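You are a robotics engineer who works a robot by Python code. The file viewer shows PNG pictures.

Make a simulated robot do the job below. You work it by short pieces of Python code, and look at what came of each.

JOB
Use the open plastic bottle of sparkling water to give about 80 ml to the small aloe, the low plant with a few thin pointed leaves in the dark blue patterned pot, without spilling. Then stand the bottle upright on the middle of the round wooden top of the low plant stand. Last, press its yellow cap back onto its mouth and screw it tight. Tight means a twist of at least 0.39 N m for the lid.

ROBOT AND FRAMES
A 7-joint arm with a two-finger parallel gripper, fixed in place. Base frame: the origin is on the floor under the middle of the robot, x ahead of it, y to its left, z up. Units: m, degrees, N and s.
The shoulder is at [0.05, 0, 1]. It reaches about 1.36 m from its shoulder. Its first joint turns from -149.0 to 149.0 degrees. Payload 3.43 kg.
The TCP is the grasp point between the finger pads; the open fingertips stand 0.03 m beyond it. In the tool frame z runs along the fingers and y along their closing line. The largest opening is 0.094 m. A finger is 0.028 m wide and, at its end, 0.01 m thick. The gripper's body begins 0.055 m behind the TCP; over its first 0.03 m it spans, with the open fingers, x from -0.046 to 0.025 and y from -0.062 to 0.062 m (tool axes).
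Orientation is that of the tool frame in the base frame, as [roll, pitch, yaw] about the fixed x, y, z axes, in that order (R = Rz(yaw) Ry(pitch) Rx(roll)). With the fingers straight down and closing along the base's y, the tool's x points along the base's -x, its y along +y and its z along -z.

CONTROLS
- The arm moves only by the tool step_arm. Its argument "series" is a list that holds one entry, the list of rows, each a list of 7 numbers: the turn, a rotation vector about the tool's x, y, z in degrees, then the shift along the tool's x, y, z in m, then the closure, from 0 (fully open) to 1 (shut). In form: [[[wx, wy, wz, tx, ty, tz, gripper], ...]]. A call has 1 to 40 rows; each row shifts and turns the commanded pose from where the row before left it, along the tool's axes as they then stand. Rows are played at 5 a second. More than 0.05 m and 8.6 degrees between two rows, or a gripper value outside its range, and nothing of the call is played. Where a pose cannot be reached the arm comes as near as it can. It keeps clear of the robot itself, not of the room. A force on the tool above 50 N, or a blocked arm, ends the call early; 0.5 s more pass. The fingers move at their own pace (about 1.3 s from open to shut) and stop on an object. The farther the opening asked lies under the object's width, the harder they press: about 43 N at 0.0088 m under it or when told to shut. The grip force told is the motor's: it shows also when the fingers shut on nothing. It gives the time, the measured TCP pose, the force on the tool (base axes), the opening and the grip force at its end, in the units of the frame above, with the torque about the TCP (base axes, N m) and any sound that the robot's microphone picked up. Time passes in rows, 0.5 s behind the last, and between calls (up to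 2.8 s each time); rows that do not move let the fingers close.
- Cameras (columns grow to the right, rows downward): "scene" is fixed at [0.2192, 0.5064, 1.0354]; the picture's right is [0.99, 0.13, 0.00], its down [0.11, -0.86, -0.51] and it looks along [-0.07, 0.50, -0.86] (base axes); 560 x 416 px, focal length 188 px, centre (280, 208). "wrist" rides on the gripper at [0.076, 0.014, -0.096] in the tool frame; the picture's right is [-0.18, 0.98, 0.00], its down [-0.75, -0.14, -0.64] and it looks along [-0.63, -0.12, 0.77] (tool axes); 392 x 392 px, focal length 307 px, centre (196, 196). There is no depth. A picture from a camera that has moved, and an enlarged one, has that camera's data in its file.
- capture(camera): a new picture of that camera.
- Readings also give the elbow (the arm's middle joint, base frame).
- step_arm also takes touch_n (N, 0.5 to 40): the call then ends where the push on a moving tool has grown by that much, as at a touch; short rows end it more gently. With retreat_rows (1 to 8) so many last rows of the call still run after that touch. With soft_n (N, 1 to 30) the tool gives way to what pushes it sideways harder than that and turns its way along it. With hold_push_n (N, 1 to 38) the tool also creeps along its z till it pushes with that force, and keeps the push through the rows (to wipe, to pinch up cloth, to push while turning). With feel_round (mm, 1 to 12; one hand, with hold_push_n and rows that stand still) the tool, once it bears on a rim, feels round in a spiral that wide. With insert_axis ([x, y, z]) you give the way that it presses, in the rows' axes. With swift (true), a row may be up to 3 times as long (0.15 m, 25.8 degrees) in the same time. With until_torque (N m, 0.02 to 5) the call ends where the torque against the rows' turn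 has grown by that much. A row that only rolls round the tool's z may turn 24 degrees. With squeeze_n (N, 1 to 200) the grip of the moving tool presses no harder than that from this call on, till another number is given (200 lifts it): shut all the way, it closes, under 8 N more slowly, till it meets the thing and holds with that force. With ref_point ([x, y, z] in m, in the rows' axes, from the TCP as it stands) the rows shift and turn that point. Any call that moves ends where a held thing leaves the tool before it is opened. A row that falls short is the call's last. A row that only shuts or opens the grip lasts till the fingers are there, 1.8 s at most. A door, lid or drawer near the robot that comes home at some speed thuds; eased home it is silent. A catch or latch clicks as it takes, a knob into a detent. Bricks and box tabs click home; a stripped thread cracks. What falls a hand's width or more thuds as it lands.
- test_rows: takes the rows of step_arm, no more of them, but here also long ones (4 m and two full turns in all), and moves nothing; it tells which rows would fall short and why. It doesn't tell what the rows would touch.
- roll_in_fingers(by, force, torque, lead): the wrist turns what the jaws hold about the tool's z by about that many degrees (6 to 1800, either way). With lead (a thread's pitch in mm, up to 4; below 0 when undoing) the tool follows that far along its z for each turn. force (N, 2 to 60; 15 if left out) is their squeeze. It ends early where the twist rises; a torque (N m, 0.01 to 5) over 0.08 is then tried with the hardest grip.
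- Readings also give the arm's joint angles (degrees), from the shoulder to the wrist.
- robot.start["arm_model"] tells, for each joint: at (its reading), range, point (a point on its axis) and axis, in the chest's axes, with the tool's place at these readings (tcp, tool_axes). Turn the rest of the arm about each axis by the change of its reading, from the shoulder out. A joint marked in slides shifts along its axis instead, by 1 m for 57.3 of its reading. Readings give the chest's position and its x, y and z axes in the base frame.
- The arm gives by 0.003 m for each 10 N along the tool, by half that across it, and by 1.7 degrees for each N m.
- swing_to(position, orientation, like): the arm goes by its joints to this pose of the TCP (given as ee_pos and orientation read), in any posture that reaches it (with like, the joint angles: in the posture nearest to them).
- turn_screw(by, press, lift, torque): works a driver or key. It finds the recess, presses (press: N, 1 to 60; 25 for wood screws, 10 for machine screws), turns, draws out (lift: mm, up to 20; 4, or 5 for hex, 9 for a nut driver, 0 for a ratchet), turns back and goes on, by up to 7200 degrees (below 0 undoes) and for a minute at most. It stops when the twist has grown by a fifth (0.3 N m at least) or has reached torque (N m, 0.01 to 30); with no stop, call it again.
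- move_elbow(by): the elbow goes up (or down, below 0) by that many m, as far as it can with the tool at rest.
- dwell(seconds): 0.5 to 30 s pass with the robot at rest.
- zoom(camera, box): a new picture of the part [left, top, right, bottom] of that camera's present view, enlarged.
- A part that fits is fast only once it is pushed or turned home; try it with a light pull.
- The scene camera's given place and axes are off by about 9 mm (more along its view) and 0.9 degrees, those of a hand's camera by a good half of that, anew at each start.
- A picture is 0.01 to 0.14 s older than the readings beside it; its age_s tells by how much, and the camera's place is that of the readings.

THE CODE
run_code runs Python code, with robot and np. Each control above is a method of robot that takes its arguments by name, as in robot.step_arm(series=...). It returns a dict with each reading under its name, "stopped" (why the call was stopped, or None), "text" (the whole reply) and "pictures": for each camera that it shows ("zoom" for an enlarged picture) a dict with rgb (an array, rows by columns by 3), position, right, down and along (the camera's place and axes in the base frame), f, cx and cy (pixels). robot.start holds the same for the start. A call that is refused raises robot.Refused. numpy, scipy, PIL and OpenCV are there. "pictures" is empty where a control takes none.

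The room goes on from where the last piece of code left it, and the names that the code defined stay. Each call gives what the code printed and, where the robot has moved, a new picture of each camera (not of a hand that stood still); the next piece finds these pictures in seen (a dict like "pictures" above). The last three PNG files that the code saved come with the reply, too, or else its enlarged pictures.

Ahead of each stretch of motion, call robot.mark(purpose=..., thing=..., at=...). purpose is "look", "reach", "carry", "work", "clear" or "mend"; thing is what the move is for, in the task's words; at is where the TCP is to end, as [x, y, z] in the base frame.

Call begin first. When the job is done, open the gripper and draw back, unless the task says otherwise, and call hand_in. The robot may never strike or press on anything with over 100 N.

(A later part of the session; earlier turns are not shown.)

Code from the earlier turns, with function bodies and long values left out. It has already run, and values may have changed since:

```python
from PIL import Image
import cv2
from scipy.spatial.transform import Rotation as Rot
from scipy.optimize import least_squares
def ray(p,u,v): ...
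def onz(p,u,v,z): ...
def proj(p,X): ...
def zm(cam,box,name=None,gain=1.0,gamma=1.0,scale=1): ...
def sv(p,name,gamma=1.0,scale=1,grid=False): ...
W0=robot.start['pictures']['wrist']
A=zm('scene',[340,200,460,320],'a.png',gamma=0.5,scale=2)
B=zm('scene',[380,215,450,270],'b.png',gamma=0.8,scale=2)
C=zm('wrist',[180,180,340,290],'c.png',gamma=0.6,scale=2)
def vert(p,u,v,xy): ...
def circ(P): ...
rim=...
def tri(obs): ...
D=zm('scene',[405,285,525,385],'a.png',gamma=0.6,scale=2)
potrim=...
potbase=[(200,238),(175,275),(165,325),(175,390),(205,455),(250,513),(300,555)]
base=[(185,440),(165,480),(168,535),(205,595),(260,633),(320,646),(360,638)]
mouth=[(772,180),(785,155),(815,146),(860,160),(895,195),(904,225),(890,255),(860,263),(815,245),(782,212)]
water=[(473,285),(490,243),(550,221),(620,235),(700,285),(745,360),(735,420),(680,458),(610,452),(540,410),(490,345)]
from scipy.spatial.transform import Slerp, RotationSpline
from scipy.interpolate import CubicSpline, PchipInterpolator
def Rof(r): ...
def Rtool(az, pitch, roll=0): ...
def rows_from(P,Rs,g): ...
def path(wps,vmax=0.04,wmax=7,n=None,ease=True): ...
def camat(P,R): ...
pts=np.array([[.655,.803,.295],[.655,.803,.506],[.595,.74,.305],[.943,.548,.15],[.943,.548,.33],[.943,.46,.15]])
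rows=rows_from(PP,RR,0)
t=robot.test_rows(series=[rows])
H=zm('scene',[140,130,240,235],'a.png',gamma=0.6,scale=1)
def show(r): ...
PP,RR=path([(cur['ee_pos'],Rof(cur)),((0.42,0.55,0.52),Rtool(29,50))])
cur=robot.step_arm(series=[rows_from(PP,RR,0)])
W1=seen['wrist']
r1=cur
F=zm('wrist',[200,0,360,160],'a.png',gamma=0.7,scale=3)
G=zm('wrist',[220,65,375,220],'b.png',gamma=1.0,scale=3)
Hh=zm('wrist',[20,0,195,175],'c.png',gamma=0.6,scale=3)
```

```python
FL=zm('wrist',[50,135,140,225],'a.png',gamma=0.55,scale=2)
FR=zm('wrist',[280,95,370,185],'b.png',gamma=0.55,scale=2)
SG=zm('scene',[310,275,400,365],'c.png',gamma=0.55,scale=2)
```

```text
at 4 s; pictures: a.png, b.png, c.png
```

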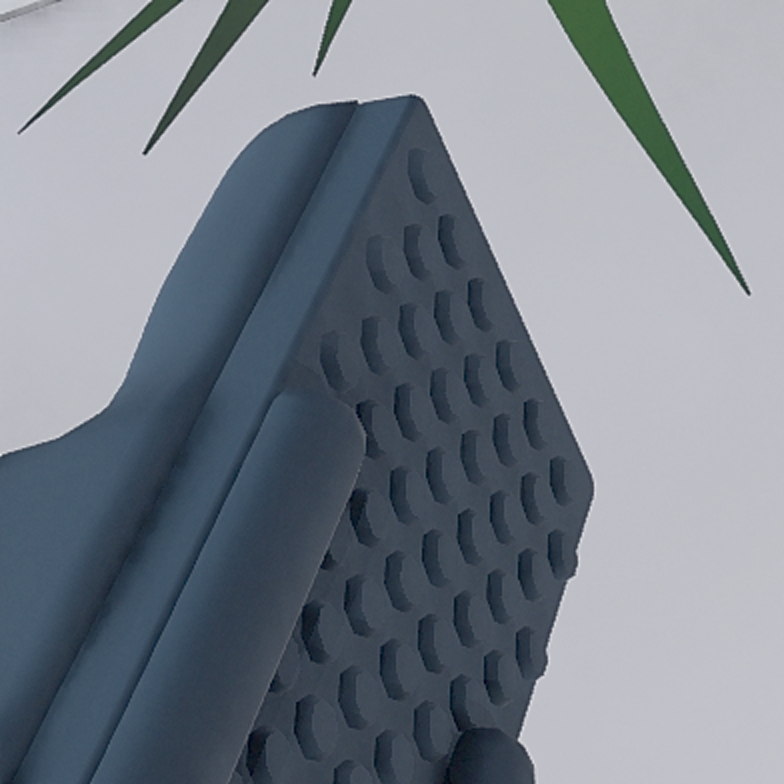

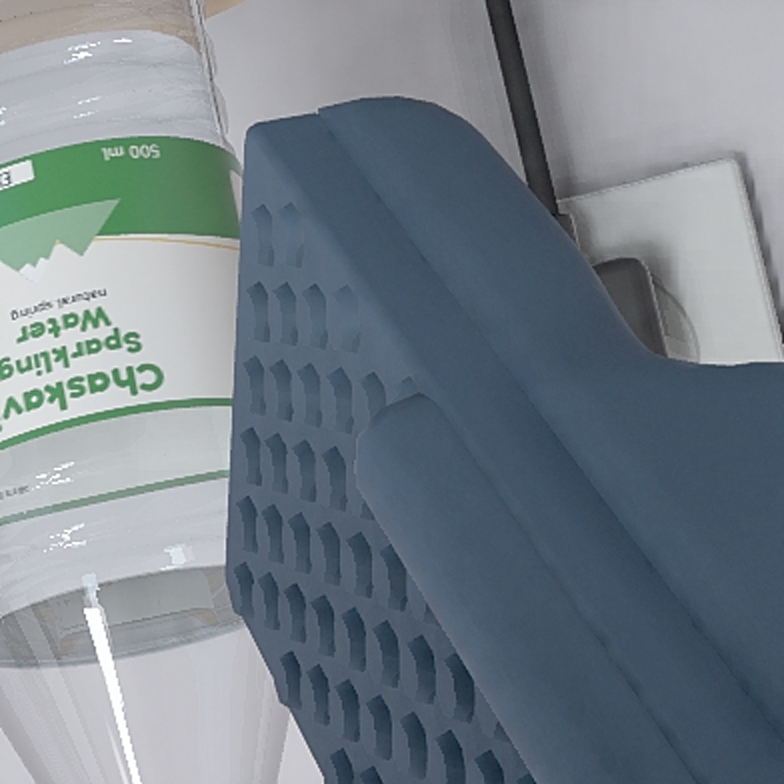

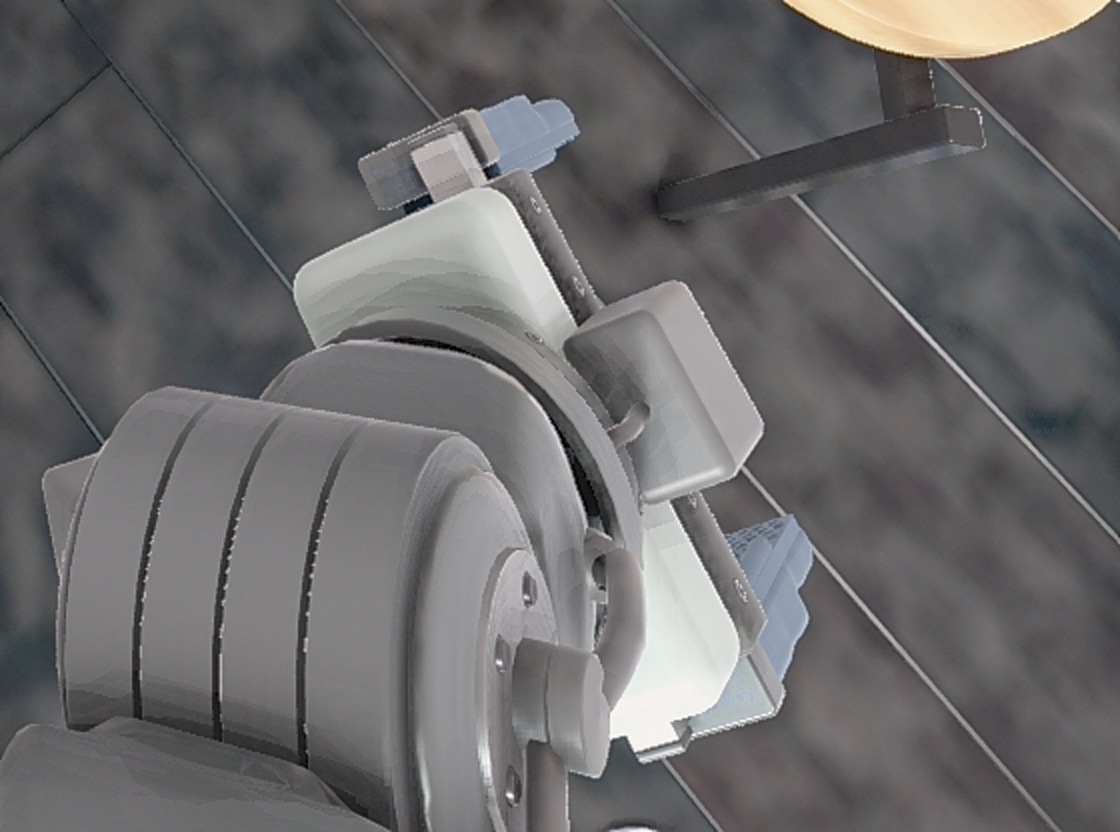

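```python
TOOLCAM=dict(pos=Rof(robot.start).inv().apply(W0['position']-np.array(robot.start['ee_pos'])))
print(TOOLCAM, Rof(r1).inv().apply(W1['position']-np.array(r1['ee_pos'])))
def corr(p,q,kind):
    # correction in the camera's own axes: 3 shifts, 3 turns
    M=np.stack([p['right'],p['down'],p['along']],1)
    d=q[kind]
    M2=M@Rot.from_rotvec(np.radians(d[3:6])).as_matrix()
    o=dict(p);o['position']=np.array(p['position'])+M@np.array(d[:3]);o['right'],o['down'],o['along']=M2.T
    return o
def kind(p): return 'sc' if abs(p['position'][2]-1.0354)<1e-3 and abs(p['position'][0]-.2192)<1e-3 else 'wr'
th=np.linspace(0,2*np.pi,181)
def cres(p,c,r,uv,ax=None):
    X=np.c_[c[0]+r*np.cos(th),c[1]+r*np.sin(th),np.full_like(th,c[2])]
    Q=proj(p,X);a=Q[:-1];e=Q[1:]-a;out=[]
    for u in uv:
        t=np.clip(((u-a)*e).sum(1)/(e*e).sum(1),0,1);dv=u-a-t[:,None]*e;dd=np.hypot(*dv.T);i=dd.argmin()
        out.append(dd[i]*np.sign(e[i,0]*dv[i,1]-e[i,1]*dv[i,0]))
    return np.array(out)
par=dict(sc=np.zeros(6),wr=np.zeros(6),stand=[.64,.79,.295,.1],bot=[.655,.803],mouth=[.21,.0127],rb=[.031],water=[.138,.029],cap=[.595,.74,.013,.015],pot=[.943,.548,.15,.086,.086],fa=[.011,.03,.047])
CO=[];PO=[]
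def addc(p,s,fn,uv,sig=1.5,name=''): CO.append((p,np.array(uv,float)/s,fn,sig,name))
def addp(p,s,fn,uv,sig=1.5,name=''): PO.append((p,np.array(uv,float)/s,fn,sig,name))
stand_c=lambda q:(q['stand'][:3],q['stand'][3])
addc(A,2,stand_c,rim[3:10]+[(336,330),(352,405),(400,475),(470,528)],name='standA')
addc(F,3,stand_c,[(102,640),(130,715),(230,778),(380,799),(450,797),(770,708),(900,640),(1030,525),(1085,400),(1040,295),(930,232),(800,220),(600,245),(400,318),(250,420),(140,545)],name='standF')
base_c=lambda q:([*q['bot'],q['stand'][2]+0.004],q['rb'][0])
addc(B,2,base_c,base,sig=3,name='baseB')
addc(G,3,base_c,[(318,170),(350,132),(420,92),(500,73),(560,78),(597,100)],sig=3,name='baseG')
mouth_c=lambda q:([*q['bot'],q['stand'][2]+q['mouth'][0]],q['mouth'][1])
addc(B,2,mouth_c,mouth,sig=2,name='mouthB')
addc(G,3,mouth_c,[(573,1131),(600,1133),(650,1128),(690,1119),(704,1110)],name='mouthG')
water_c=lambda q:([*q['bot'],q['stand'][2]+q['water'][0]],q['water'][1])
addc(B,2,water_c,water,sig=4,name='waterB')
addc(G,3,water_c,[(424,797),(450,772),(530,740),(620,721),(470,808),(550,802),(650,777)],sig=2,name='waterG')
cap_t=lambda q:([q['cap'][0],q['cap'][1],q['stand'][2]+q['cap'][2]-0.001],q['cap'][3]-0.0005)
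cap_b=lambda q:([q['cap'][0],q['cap'][1],q['stand'][2]+0.0005],q['cap'][3])
addc(F,3,cap_t,[(428,490),(450,515),(490,521),(540,508),(580,475),(593,440)],name='capFt')
addc(F,3,cap_b,[(415,425),(432,395),(470,370),(520,359),(565,366),(585,385)],name='capFb')
addc(B,2,cap_t,[(75,671),(105,669),(140,687),(163,725),(163,762)],sig=2,name='capBt')
addc(B,2,cap_b,[(28,703),(22,730),(35,765),(65,792),(98,801)],sig=2,name='capBb')
pot_t=lambda q:(q['pot'][:3],q['pot'][3]); pot_b=lambda q:([*q['pot'][:2],0.003],q['pot'][4])
addc(D,2,pot_t,potrim,name='potDt');addc(D,2,pot_b,potbase,name='potDb')
addc(Hh,3,pot_t,[(263,595),(285,540),(380,483),(520,463),(650,482),(760,535),(806,605),(790,665),(750,703),(640,741),(540,744),(430,728),(320,680),(275,635)],name='potHt')
addc(Hh,3,pot_b,[(262,155),(300,105),(380,62),(480,47),(600,70),(700,120),(750,175)],name='potHb')
def toolpt(r,v): return np.array(r['ee_pos'])+Rof(r).apply(v)
def fin(r,sx,sy): return lambda q:toolpt(r,[sx*q['fa'][0],sy*q['fa'][2],q['fa'][1]])
addp(FL,2,fin(r1,1,-1),(417,93),3,'fl1');addp(FL,2,fin(r1,-1,-1),(596,487),3,'fl2')
addp(FR,2,fin(r1,1,1),(246,126),3,'fr1');addp(FR,2,fin(r1,-1,1),(226,590),3,'fr2')
addp(SG,2,fin(r1,-1,-1),(793,514),2,'sg1');addp(SG,2,fin(r1,-1,1),(579,133),3,'sg2')
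addp(H,1,fin(robot.start,-1,-1),(316,368),3,'h1');addp(H,1,fin(robot.start,-1,1),(370,233),3,'h2')
def addfree(name,obs,sig=1.5):
    par[name]=tri([(p,u/s,v/s) for p,s,u,v in obs])[0]
    for p,s,u,v in obs: addp(p,s,(lambda q,n=name:q[n]),(u,v),sig,name)
addfree('leaf1',[(D,2,523,229),(Hh,3,778,775)])
addfree('leaf2',[(D,2,693,124),(Hh,3,894,955)])
addfree('leaf3',[(D,2,956,227),(Hh,3,780,1134)])
addfree('leaf4',[(D,2,932,542),(Hh,3,446,965)])
addfree('leaf5',[(D,2,1010,771),(Hh,3,217,1009)])
addfree('leaf6',[(D,2,865,656),(Hh,3,314,1025)])
addfree('leg1',[(A,2,280,343),(F,3,1052,72)],3)
addfree('leg3',[(A,2,738,405),(F,3,272,838)],3)
addfree('leg4',[(A,2,468,174),(F,3,1038,612)],3)
par['foot2']=[.65,.66]
addp(A,2,lambda q:[*q['foot2'],0],(333,670),4,'foot2');addp(C,2,lambda q:[*q['foot2'],0],(177,333),3,'foot2')
extra=[]
def solve(verbose=True):
    keys=list(par);sz=[len(par[k]) for k in keys];ix=np.r_[0,np.cumsum(sz)]
    un=lambda x:{k:x[ix[i]:ix[i+1]] for i,k in enumerate(keys)}
    def res(x,named=False):
        q=un(x);out=[]
        for p,uv,fn,sig,n in CO:
            c,r=fn(q);out.append((n,cres(corr(p,q,kind(p)),c,r,uv)/sig))
        for p,uv,fn,sig,n in PO:
            out.append((n,(proj(corr(p,q,kind(p)),fn(q))[0]-uv)/sig))
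        out.append(('prior',np.r_[q['sc']/[.005,.005,.009,.55,.55,.55],q['wr']/[.003,.003,.005,.33,.33,.33],(q['fa'][1]-.03)/.001,(q['fa'][2]-.047)/.0007]))
        for e in extra: out.append(('x',np.atleast_1d(e(q))))
        return out if named else np.concatenate([o[1] for o in out])
    x0=np.concatenate([np.array(par[k],float) for k in keys])
    s=least_squares(res,x0,loss='soft_l1',x_scale='jac',max_nfev=60)
    sd=un(np.sqrt(np.diag(np.linalg.pinv(s.jac.T@s.jac))));q=un(s.x);par.update(q)
    if verbose:
        for k in keys: print(k,q[k],'+-',sd[k])
        print([(n,round(float(np.sqrt((v**2).mean())),1)) for n,v in res(s.x,True)])
solve()
```

```text
{'pos': array([ 0.0781,  0.0138, -0.0948])} [ 0.0778  0.0142 -0.0962]
sc [ 0.0019  0.0029  0.0096  0.8505  1.081  -0.5822] +- [0.0025 0.0019 0.0021 0.1806 0.2366 0.1641]
wr [-0.0036  0.0016  0.003   0.9863 -0.0357  0.206 ] +- [0.0006 0.0009 0.0013 0.1951 0.191  0.1428]
stand [0.6634 0.8074 0.2813 0.1017] +- [0.0025 0.002  0.0018 0.0007]
bot [0.6786 0.8227] +- [0.0021 0.0017]
mouth [0.2158 0.0131] +- [0.0013 0.0003]
rb [0.0309] +- [0.0008]
water [0.142  0.0295] +- [0.0012 0.0006]
cap [0.6188 0.7595 0.0145 0.0157] +- [0.0021 0.0017 0.001  0.0003]
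pot [0.9657 0.5666 0.1512 0.0876 0.0846] +- [0.0035 0.0022 0.0018 0.0005 0.0016]
fa [0.0136 0.0302 0.0474] +- [0.0002 0.001  0.0004]
leaf1 [0.9058 0.6285 0.2345] +- [0.0046 0.0022 0.0035]
leaf2 [0.9694 0.677  0.2674] +- [0.005  0.0025 0.0035]
leaf3 [1.0095 0.6399 0.3196] +- [0.0048 0.0024 0.0032]
leaf4 [1.0106 0.5306 0.2581] +- [0.0049 0.0023 0.0034]
leaf5 [0.9724 0.4616 0.2899] +- [0.0043 0.0021 0.003 ]
leaf6 [0.9059 0.4905 0.3198] +- [0.0038 0.0019 0.0026]
leg1 [0.5309 0.809  0.2761] +- [0.0048 0.006  0.006 ]
leg3 [0.7994 0.8083 0.2744] +- [0.0076 0.0051 0.0058]
leg4 [0.6619 0.9397 0.2783] +- [0.0062 0.0071 0.0058]
foot2 [0.6535 0.6736] +- [0.0095 0.004 ]
[('standA', 0.7), ('standF', 0.9), ('baseB', 0.3), ('baseG', 0.2), ('mouthB', 0.3), ('mouthG', 0.2), ('waterB', 0.4), ('waterG', 0.4), ('capFt', 0.4), ('capFb', 0.6), ('capBt', 0.3), ('capBb', 0.4), ('potDt', 0.7), ('potDb', 0.6), ('potHt', 0.3), ('potHb', 0.7), ('fl1', 0.3), ('fl2', 0.6), ('fr1', 0.2), ('fr2', 0.3), ('sg1', 0.3), ('sg2', 0.5), ('h1', 1.0), ('h2', 1.9), ('leaf1', 0.2), ('leaf1', 0.2), ('leaf2', 0.2), ('leaf2', 0.2), ('leaf3', 0.1), ('leaf3', 0.2), ('leaf4', 0.0), ('leaf4', 0.0), ('leaf5', 0.1), ('leaf5', 0.1), ('leaf6', 0.0), ('leaf6', 0.1), ('leg1', 0.1), ('leg1', 0.0), ('leg3', 0.0), ('leg3', 0.0), ('leg4', 0.0), ('leg4', 0.0), ('foot2', 1.1), ('foot2', 1.0), ('prior', 1.2)]
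at 4 s; pictures: none, as the robot has not moved
```

```python
def cc(p): return corr(p,par,kind(p))
for uv in [(45,470),(100,453),(60,560),(683,282),(763,428)]:
    p=cc(SG);d=ray(p,uv[0]/2,uv[1]/2)
    X=np.array([p['position']+t*d for t in np.arange(0.42,0.56,0.02)])
    print(uv,Rof(r1).inv().apply(X-np.array(r1['ee_pos'])).round(3).tolist())
# profile of the bottle from silhouette in G
def prof(p,u,v):
    p=cc(p);d=ray(p,u,v);X=vert(p,u,v,par['bot']);return round(X[2]-par['stand'][2],4),round(np.hypot(*(X[:2]-par['bot'])),4)
for u,v in [(312,195),(322,270),(335,345),(350,435),(370,570),(388,665),(403,735),(413,780),(440,830),(490,915),(530,980),(553,1020),(555,1040),(540,1052),(547,1075),(566,1105),(572,1128)]: print('L',prof(G,u/3,v/3))
for u,v in [(608,125),(630,225),(650,310),(707,845),(697,920),(686,990),(686,1012),(709,1026),(709,1047),(700,1075),(704,1108)]: print('R',prof(G,u/3,v/3))
```

```text
(45, 470) [[0.061, 0.035, -0.165], [0.072, 0.034, -0.149], [0.083, 0.033, -0.132], [0.094, 0.032, -0.116], [0.106, 0.031, -0.099], [0.117, 0.03, -0.083], [0.128, 0.029, -0.066], [0.14, 0.028, -0.05]]
(100, 453) [[0.051, 0.034, -0.159], [0.062, 0.033, -0.142], [0.072, 0.031, -0.125], [0.083, 0.03, -0.108], [0.094, 0.029, -0.092], [0.105, 0.028, -0.075], [0.116, 0.027, -0.058], [0.127, 0.026, -0.041]]
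(60, 560) [[0.063, 0.02, -0.168], [0.074, 0.018, -0.152], [0.086, 0.017, -0.135], [0.097, 0.015, -0.119], [0.108, 0.013, -0.103], [0.12, 0.011, -0.086], [0.131, 0.01, -0.07], [0.143, 0.008, -0.054]]
(683, 282) [[-0.059, 0.02, -0.109], [-0.054, 0.018, -0.09], [-0.048, 0.016, -0.071], [-0.043, 0.014, -0.052], [-0.037, 0.013, -0.033], [-0.031, 0.011, -0.014], [-0.026, 0.009, 0.006], [-0.02, 0.007, 0.025]]
(763, 428) [[-0.06, -0.006, -0.112], [-0.055, -0.009, -0.093], [-0.049, -0.012, -0.074], [-0.043, -0.015, -0.055], [-0.038, -0.018, -0.036], [-0.032, -0.021, -0.017], [-0.027, -0.024, 0.002], [-0.021, -0.027, 0.021]]
L (np.float64(0.0037), np.float64(0.0311))
L (np.float64(0.0216), np.float64(0.0318))
L (np.float64(0.0395), np.float64(0.0318))
L (np.float64(0.0606), np.float64(0.032))
L (np.float64(0.0914), np.float64(0.0328))
L (np.float64(0.1129), np.float64(0.0326))
L (np.float64(0.1285), np.float64(0.032))
L (np.float64(0.1385), np.float64(0.0316))
L (np.float64(0.15), np.float64(0.028))
L (np.float64(0.1694), np.float64(0.0213))
L (np.float64(0.1841), np.float64(0.0158))
L (np.float64(0.193), np.float64(0.0129))
L (np.float64(0.197), np.float64(0.0132))
L (np.float64(0.199), np.float64(0.0165))
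L (np.float64(0.2038), np.float64(0.0159))
L (np.float64(0.2104), np.float64(0.0134))
L (np.float64(0.2151), np.float64(0.0131))
R (np.float64(0.007), np.float64(0.0312))
R (np.float64(0.0304), np.float64(0.0314))
R (np.float64(0.0501), np.float64(0.0319))
R (np.float64(0.1635), np.float64(0.0222))
R (np.float64(0.178), np.float64(0.0176))
R (np.float64(0.1915), np.float64(0.013))
R (np.float64(0.1958), np.float64(0.0123))
R (np.float64(0.1994), np.float64(0.0159))
R (np.float64(0.2035), np.float64(0.0152))
R (np.float64(0.2086), np.float64(0.0125))
R (np.float64(0.2152), np.float64(0.0121))
at 4 s; pictures: none, as the robot has not moved
```

```python
def held(tilt,head=0.0,prof_=((0.002,.031),(.139,.031),(.193,.0112),(.216,.0108))):
    hs,rs=np.array(prof_).T;h=np.linspace(hs[0],hs[-1],2000);r=np.interp(h,hs,rs);t=np.radians(tilt)
    L=hs[-1]*np.cos(t)-rs[-1]*np.sin(t)+head
    s=np.clip((L-h*np.cos(t))/np.sin(t)/r,-1,1)
    a=r*r*(np.arcsin(s)+s*np.sqrt(1-s*s)+np.pi/2)
    return a.mean()*(hs[-1]-hs[0])*1e6
def vol(level,prof_=((0.002,.031),(.139,.031),(.193,.0112),(.216,.0108))):
    hs,rs=np.array(prof_).T;h=np.linspace(hs[0],level,2000);return (np.pi*np.interp(h,hs,rs)**2).mean()*(level-hs[0])*1e6
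print(vol(.142),vol(.216))
for t in range(60,92,2): print(t,round(held(t)),round(held(t,0.002)))
AZ=50;PI=15
a=np.array([np.cos(np.radians(AZ)),np.sin(np.radians(AZ)),0])
Gp=np.array([*par['bot'],par['stand'][2]+0.112])
pre=Gp-0.105*a+[0,0,0.018]
robot.mark(purpose='reach',thing='bottle of sparkling water',at=Gp.tolist())
PP,RR=path([(cur['ee_pos'],Rof(cur)),(pre,Rtool(AZ,PI))],vmax=0.035,wmax=6)
rows=rows_from(PP,RR,0);print(robot.test_rows(series=[rows])['text'])
print([ (P+R.apply([0.105,0.02,-0.1])).round(3).tolist() for P,R in zip(PP,RR)])
cur=robot.step_arm(series=[rows]);show(cur)
print(np.array(cur['ee_pos'])-PP[-1],(Rof(cur)*RR[-1].inv()).as_rotvec(degrees=True))
```

```text
422.3450618712149 503.35650483342727
60 494 497
62 492 495
64 488 492
66 483 488
68 476 482
70 467 475
72 456 466
74 442 453
76 424 437
78 398 414
80 362 382
82 320 341
84 274 296
86 227 248
88 180 201
90 134 155
would fall short: row 12 (row 12: joint 5 at its end (1 is at the shoulder); short by 0.007 m and 2.0 degrees; another posture of the arm reaches the last pose)
[[0.281, 0.499, 0.53], [0.285, 0.502, 0.526], [0.298, 0.51, 0.514], [0.321, 0.525, 0.493], [0.344, 0.541, 0.473], [0.368, 0.557, 0.452], [0.392, 0.573, 0.432], [0.417, 0.59, 0.411], [0.442, 0.608, 0.391], [0.468, 0.626, 0.371], [0.495, 0.645, 0.351], [0.511, 0.656, 0.34], [0.516, 0.66, 0.336]]
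{'stopped': None, 'time_s': 6.3, 'ee_pos': [0.6071, 0.7403, 0.4142], 'orientation': [-179.1, 74.1, -130.5], 'force': [0.0, -0.2, 0.1], 'ft_torque': [0.03, 0.01, -0.01], 'opening': 0.0938, 'grip_force': 0.0, 'joint angles': [-54.2, 54.2, 11.6, 11.7, -164.3, -20.5, 166.6]}
[-0.0041 -0.0019  0.0029] [-0.8418  0.3985 -1.3675]
at 6 s; pictures: scene, wrist
```

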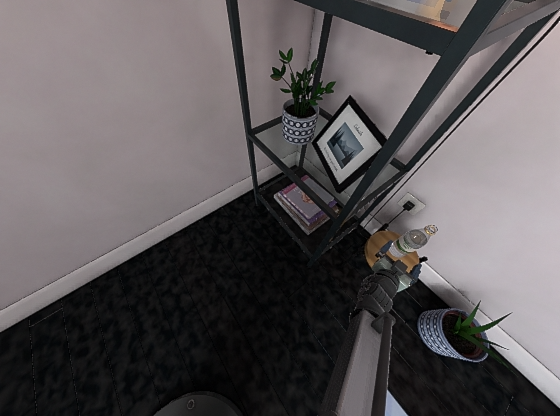

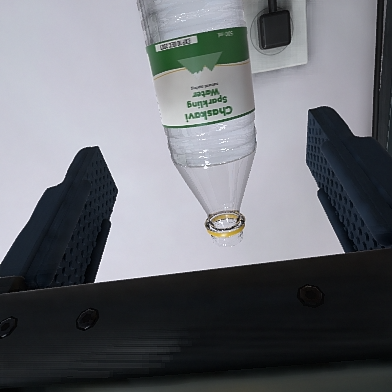

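```python
r2=cur;W2=seen['wrist']
def ik(P,R,flip=-1):
    W=np.array(P)-0.2*R.apply([0,0,1])-[0.05,0,1.0014];L=np.linalg.norm(W)
    az=np.degrees(np.arctan2(W[1],W[0]));dep=np.degrees(np.arcsin(-W[2]/L))
    a,b,c=(Rtool(az,dep).inv()*R).as_euler('ZYZ',degrees=True)  # b>=0 -> j6=-b
    w=lambda x:(x+180)%360-180
    if flip>0: a,b,c=w(a+180),-b,w(c+180)
    return np.array([-az,90-dep,(L-0.5)*57.3/2,a,-b,c])
print(ik(cur['ee_pos'],Rof(cur)),cur['joint angles']);print(ik(r1['ee_pos'],Rof(r1)),r1['joint angles'])
K=zm('wrist',[110,0,290,180],'a.png',scale=3)
K2=zm('wrist',[160,130,280,250],'b.png',scale=3)
SG2=zm('scene',[355,215,445,305],'c.png',gamma=0.6,scale=2)
```

```text
[ -54.207    54.0773   11.6744 -164.4434  -20.6469  166.6925] [-54.2, 54.2, 11.6, 11.7, -164.3, -20.5, 166.6]
[-62.5315  59.2897   4.0472 -42.9472 -31.8806  65.4469] [-62.5, 59.4, 4.0, 4.1, -42.8, -32.0, 65.2]
at 6 s; pictures: a.png, b.png, c.png
```

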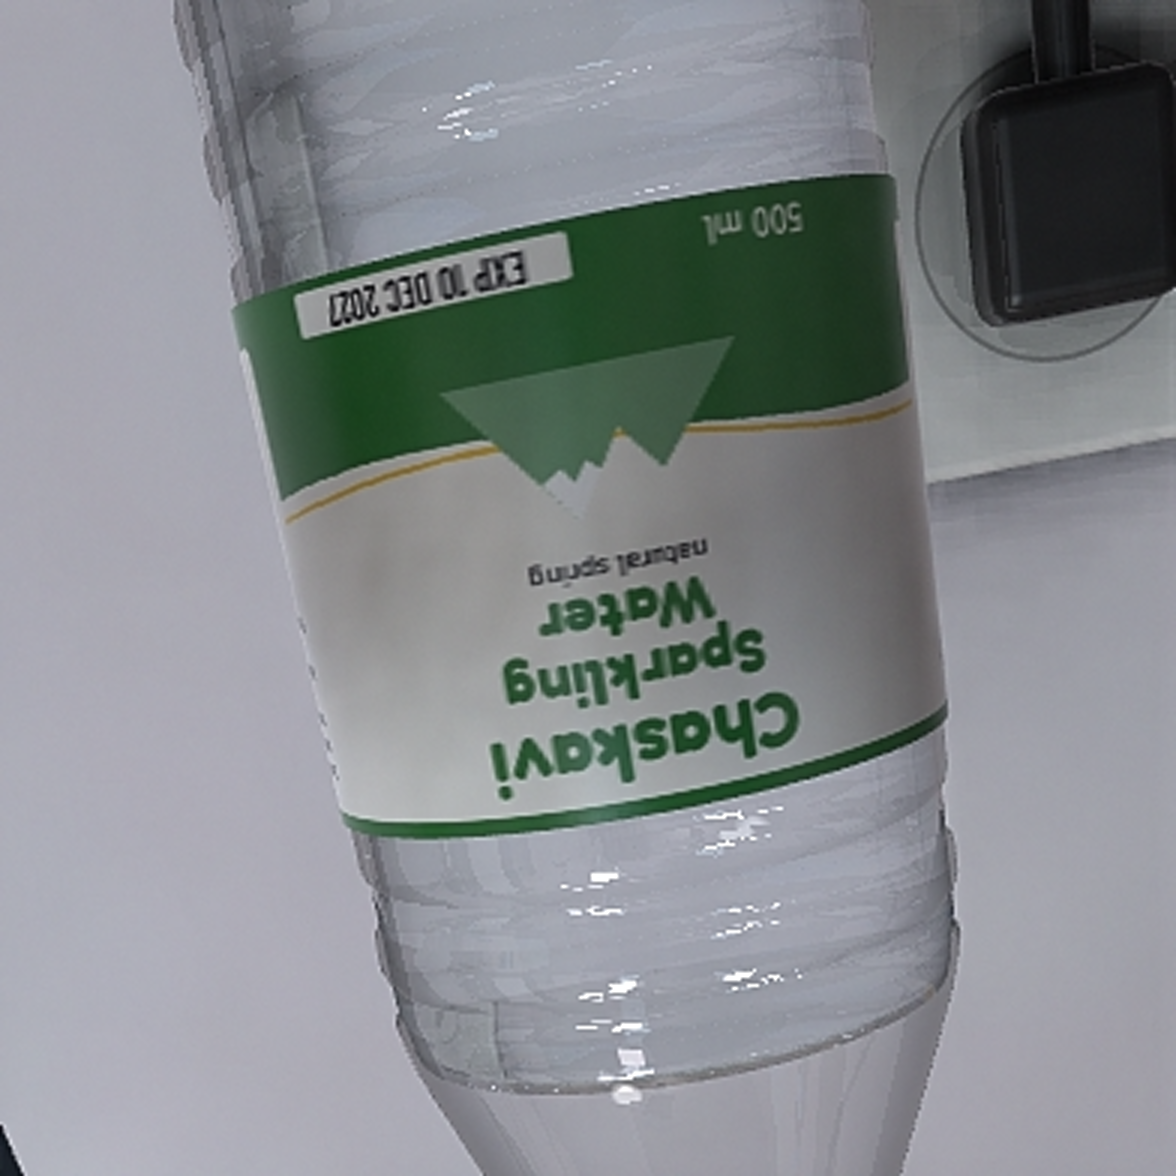

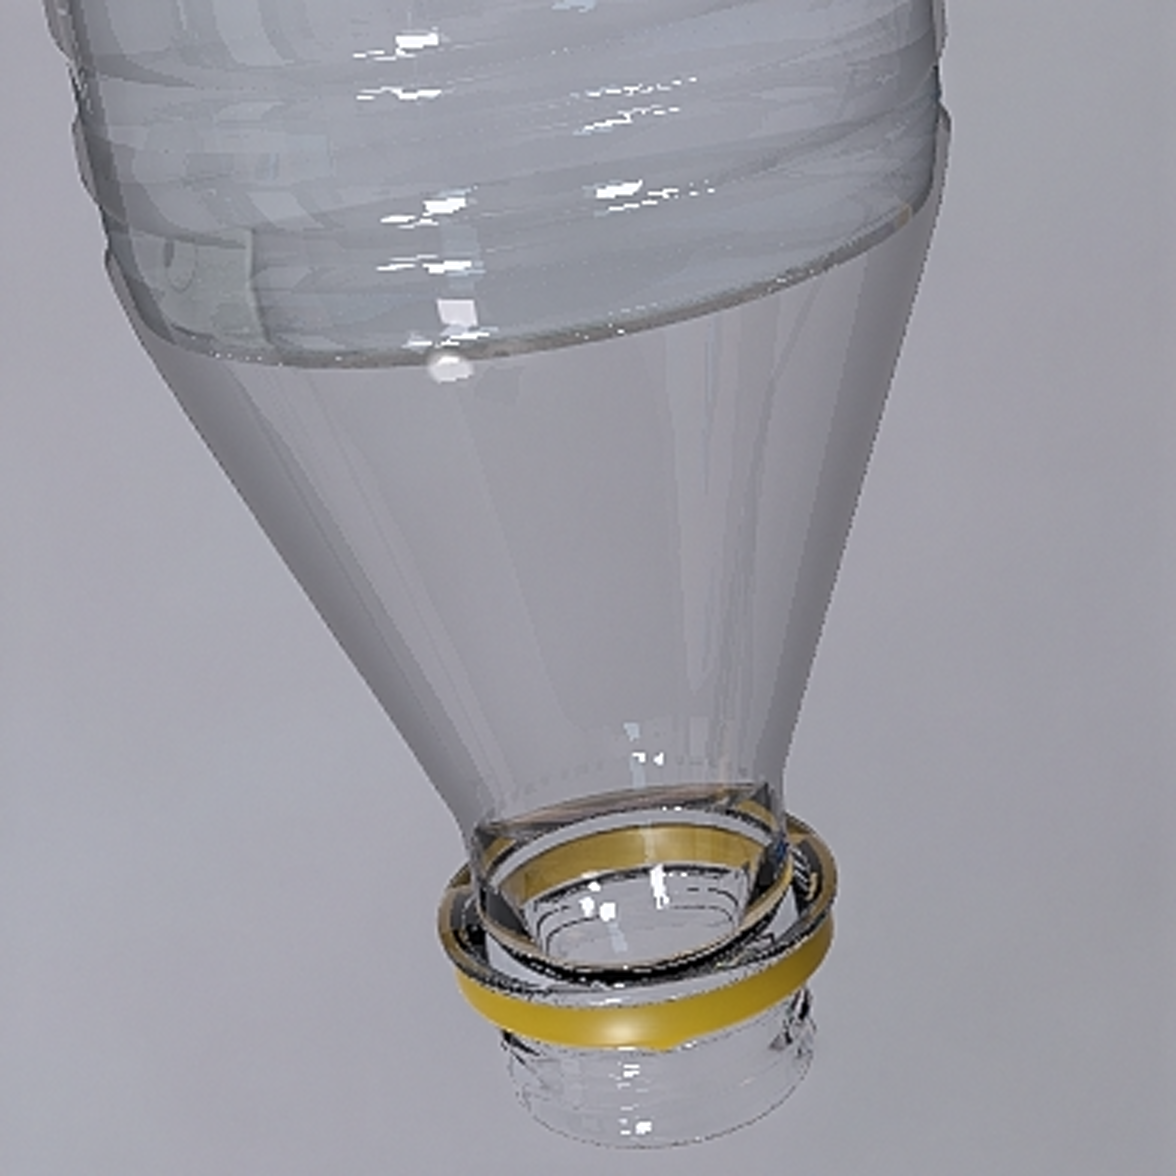

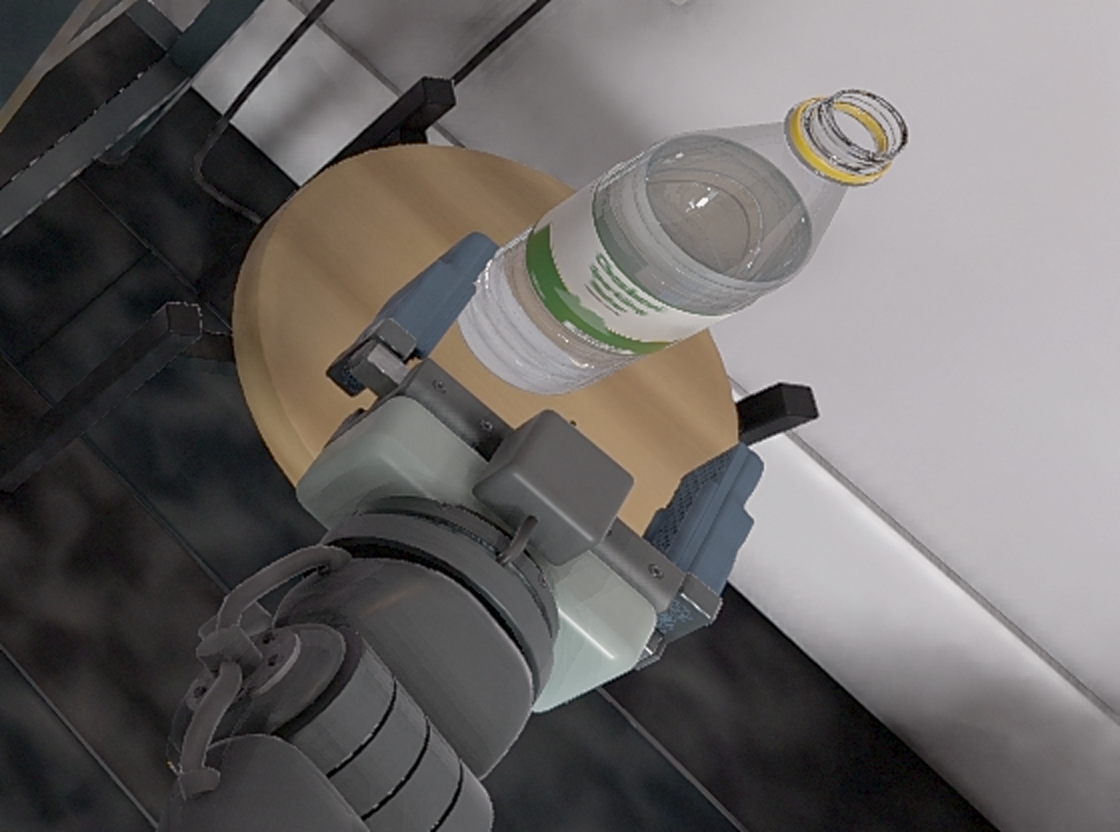

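```python
par['label']=[.06,.113,.032];par['flange']=[.199,.0163]
lab_lo=lambda q:([*q['bot'],q['stand'][2]+q['label'][0]],q['label'][2])
lab_hi=lambda q:([*q['bot'],q['stand'][2]+q['label'][1]],q['label'][2])
addc(K,3,lab_lo,[(233,308),(330,272),(550,213),(750,180),(850,173),(894,178)],name='lloK')
addc(K,3,lab_hi,[(343,822),(400,837),(500,836),(650,812),(800,776),(900,741),(946,716)],name='lhiK')
addc(G,3,lab_lo,[(350,435),(390,402),(480,365),(570,347),(640,350)],name='lloG')
addc(G,3,lab_hi,[(388,665),(430,632),(520,598),(600,584),(650,580)],name='lhiG')
addc(B,2,lab_lo,[(283,378),(278,420),(295,475),(350,535),(420,575),(470,583)],sig=2,name='lloB')
addc(B,2,lab_hi,[(398,295),(389,340),(405,405),(460,470),(540,510),(600,517)],sig=2,name='lhiB')
addc(K2,3,water_c,[(135,325),(200,352),(320,366),(450,360),(620,328),(780,280),(890,225),(925,195)],sig=3,name='watK')
addc(K2,3,mouth_c,[(518,1100),(555,1135),(620,1148),(700,1140),(770,1110),(805,1070)],sig=2,name='mouK')
fl_c=lambda q:([*q['bot'],q['stand'][2]+q['flange'][0]],q['flange'][1])
addc(K2,3,fl_c,[(438,925),(448,888),(455,965),(520,1000),(620,1006),(720,985),(800,945),(838,885),(825,838),(795,815)],sig=2,name='flK')
addc(G,3,fl_c,[(540,1052),(709,1026)],sig=2,name='flG')
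addc(B,2,fl_c,[(718,170),(702,200),(712,240),(755,285),(815,305),(850,297)],sig=2,name='flB')
addp(SG2,2,fin(r2,-1,-1),(745,442),2,'sg3');addp(SG2,2,fin(r2,-1,1),(497,245),3,'sg4')
def sil(p,s,uv,fn):
    def e(q):
        pp=corr(p,q,kind(p));xy,r=fn(q);out=[]
        for u,v in uv:
            d=ray(pp,u/s,v/s);w=np.array(xy)-pp['position'][:2]
            out.append((abs(w[0]*d[1]-w[1]*d[0])/np.hypot(*d[:2])-r)/np.linalg.norm(w)*p['f']/1.0)
        return np.array(out)
    return e
extra.append(sil(K,3,[(233,312),(283,540),(342,815),(896,185),(920,440),(947,710)],lambda q:(q['bot'],q['label'][2])))
extra.append(sil(G,3,[(350,440),(370,560),(387,660)],lambda q:(q['bot'],q['label'][2])))
addfree('m1',[(K,3,440,394),(G,3,428,435),(B,2,414,538)],2)
addfree('m2',[(K,3,735,335),(G,3,560,401),(B,2,324,476)],2)
solve()
```

```text
sc [-0.0007  0.004   0.0114  0.7565  1.3124 -0.7171] +- [0.0019 0.0019 0.0017 0.1569 0.1576 0.1343]
wr [-0.0034  0.001  -0.0002  0.4604 -0.1319  0.4036] +- [0.0003 0.0009 0.0011 0.1125 0.0952 0.1045]
stand [0.66   0.804  0.288  0.1012] +- [0.0014 0.0014 0.001  0.0005]
bot [0.6741 0.8183] +- [0.0007 0.0008]
mouth [0.2142 0.013 ] +- [0.001  0.0003]
rb [0.0301] +- [0.0008]
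water [0.1411 0.0297] +- [0.0009 0.0005]
cap [0.6154 0.7562 0.0141 0.0156] +- [0.0011 0.0011 0.001  0.0004]
pot [0.9645 0.5655 0.1567 0.0875 0.0806] +- [0.0032 0.0016 0.0022 0.0005 0.0018]
fa [0.0138 0.0296 0.0482] +- [0.0003 0.001  0.0004]
leaf1 [0.9021 0.6264 0.2413] +- [0.0041 0.0018 0.0033]
leaf2 [0.964  0.6743 0.2752] +- [0.0044 0.002  0.0032]
leaf3 [1.0037 0.6374 0.3269] +- [0.0043 0.0018 0.0029]
leaf4 [1.0067 0.5291 0.2645] +- [0.0045 0.0016 0.0033]
leaf5 [0.9695 0.4604 0.295 ] +- [0.0041 0.0015 0.0029]
leaf6 [0.9032 0.4891 0.3245] +- [0.0035 0.0014 0.0025]
leg1 [0.5281 0.8051 0.2829] +- [0.0046 0.0059 0.0057]
leg3 [0.7945 0.8041 0.2824] +- [0.007  0.0047 0.0055]
leg4 [0.6574 0.9333 0.287 ] +- [0.0056 0.0066 0.0052]
foot2 [0.661  0.6715] +- [0.0052 0.0037]
label [0.0652 0.1142 0.0324] +- [0.0008 0.0009 0.0002]
flange [0.1986 0.0167] +- [0.001  0.0002]
m1 [0.6633 0.7899 0.3643] +- [0.0015 0.0016 0.0007]
m2 [0.643  0.8051 0.3645] +- [0.0015 0.0016 0.0007]
[('standA', 0.8), ('standF', 1.1), ('baseB', 0.6), ('baseG', 0.1), ('mouthB', 0.3), ('mouthG', 0.2), ('waterB', 0.5), ('waterG', 0.4), ('capFt', 0.5), ('capFb', 0.4), ('capBt', 0.4), ('capBb', 0.6), ('potDt', 0.9), ('potDb', 1.2), ('potHt', 0.4), ('potHb', 1.8), ('lloK', 0.6), ('lhiK', 0.5), ('lloG', 0.7), ('lhiG', 0.5), ('lloB', 0.9), ('lhiB', 0.6), ('watK', 0.5), ('mouK', 0.8), ('flK', 0.6), ('flG', 0.5), ('flB', 0.7), ('fl1', 0.8), ('fl2', 0.6), ('fr1', 0.3), ('fr2', 0.7), ('sg1', 0.4), ('sg2', 0.6), ('h1', 1.1), ('h2', 0.6), ('leaf1', 0.1), ('leaf1', 0.1), ('leaf2', 0.2), ('leaf2', 0.3), ('leaf3', 0.2), ('leaf3', 0.4), ('leaf4', 0.1), ('leaf4', 0.1), ('leaf5', 0.3), ('leaf5', 0.4), ('leaf6', 0.2), ('leaf6', 0.3), ('leg1', 0.3), ('leg1', 0.1), ('leg3', 0.0), ('leg3', 0.0), ('leg4', 0.0), ('leg4', 0.0), ('foot2',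 0.5), ('foot2', 0.4), ('sg3', 0.6), ('sg4', 0.5), ('m1', 0.3), ('m1', 1.0), ('m1', 1.1), ('m2', 0.5), ('m2', 0.0), ('m2', 1.1), ('prior', 1.2), ('x', 0.8), ('x', 0.4)]
at 6 s; pictures: none, as the robot has not moved
```

```python
L1=zm('scene',[440,315,480,350],'a.png',gamma=0.5,scale=2)
im=(255*(Hh['rgb'][140:260,130:250]/255.)**0.5).astype(np.uint8);Image.fromarray(cv2.resize(im,None,fx=8,fy=8,interpolation=cv2.INTER_CUBIC)).save('b.png')
print(tri([(cc(D),463/2,393/2),(cc(Hh),550/3,645/3)]))
soil=[(372,290),(420,243),(480,247),(560,300),(640,410),(655,510),(625,562),(570,573)]
for z in (.10,.11,.12,.13,.14):
    print(z,circ(np.array([onz(cc(D),u/2,v/2,z) for u,v in soil])),circ(np.array([onz(cc(Hh),u/3,v/3,z) for u,v in [(328,530),(345,580),(400,615),(465,628),(680,625),(735,595),(745,560)]])))
```

```text
(array([0.871 , 0.5584, 0.2197]), [np.float64(0.0014321857245950848), np.float64(0.0014321857245951494)])
0.1 (array([0.9881, 0.5664, 0.0687]), np.float64(0.0013355905797484688)) (array([1.0059, 0.5707, 0.0748]), np.float64(0.002646851777614808))
0.11 (array([0.9797, 0.5658, 0.068 ]), np.float64(0.001321128955684161)) (array([0.9901, 0.5691, 0.0731]), np.float64(0.002587377437385978))
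0.12 (array([0.9714, 0.5652, 0.0673]), np.float64(0.0013066673316198402)) (array([0.9744, 0.5676, 0.0714]), np.float64(0.0025279030971571046))
0.13 (array([0.9631, 0.5646, 0.0665]), np.float64(0.001292205707555514)) (array([0.9586, 0.566 , 0.0697]), np.float64(0.00246842875692827))
0.14 (array([0.9547, 0.5639, 0.0658]), np.float64(0.001277744083491235)) (array([0.9429, 0.5645, 0.068 ]), np.float64(0.002408954416699422))
at 6 s; pictures: a.png, b.png
```

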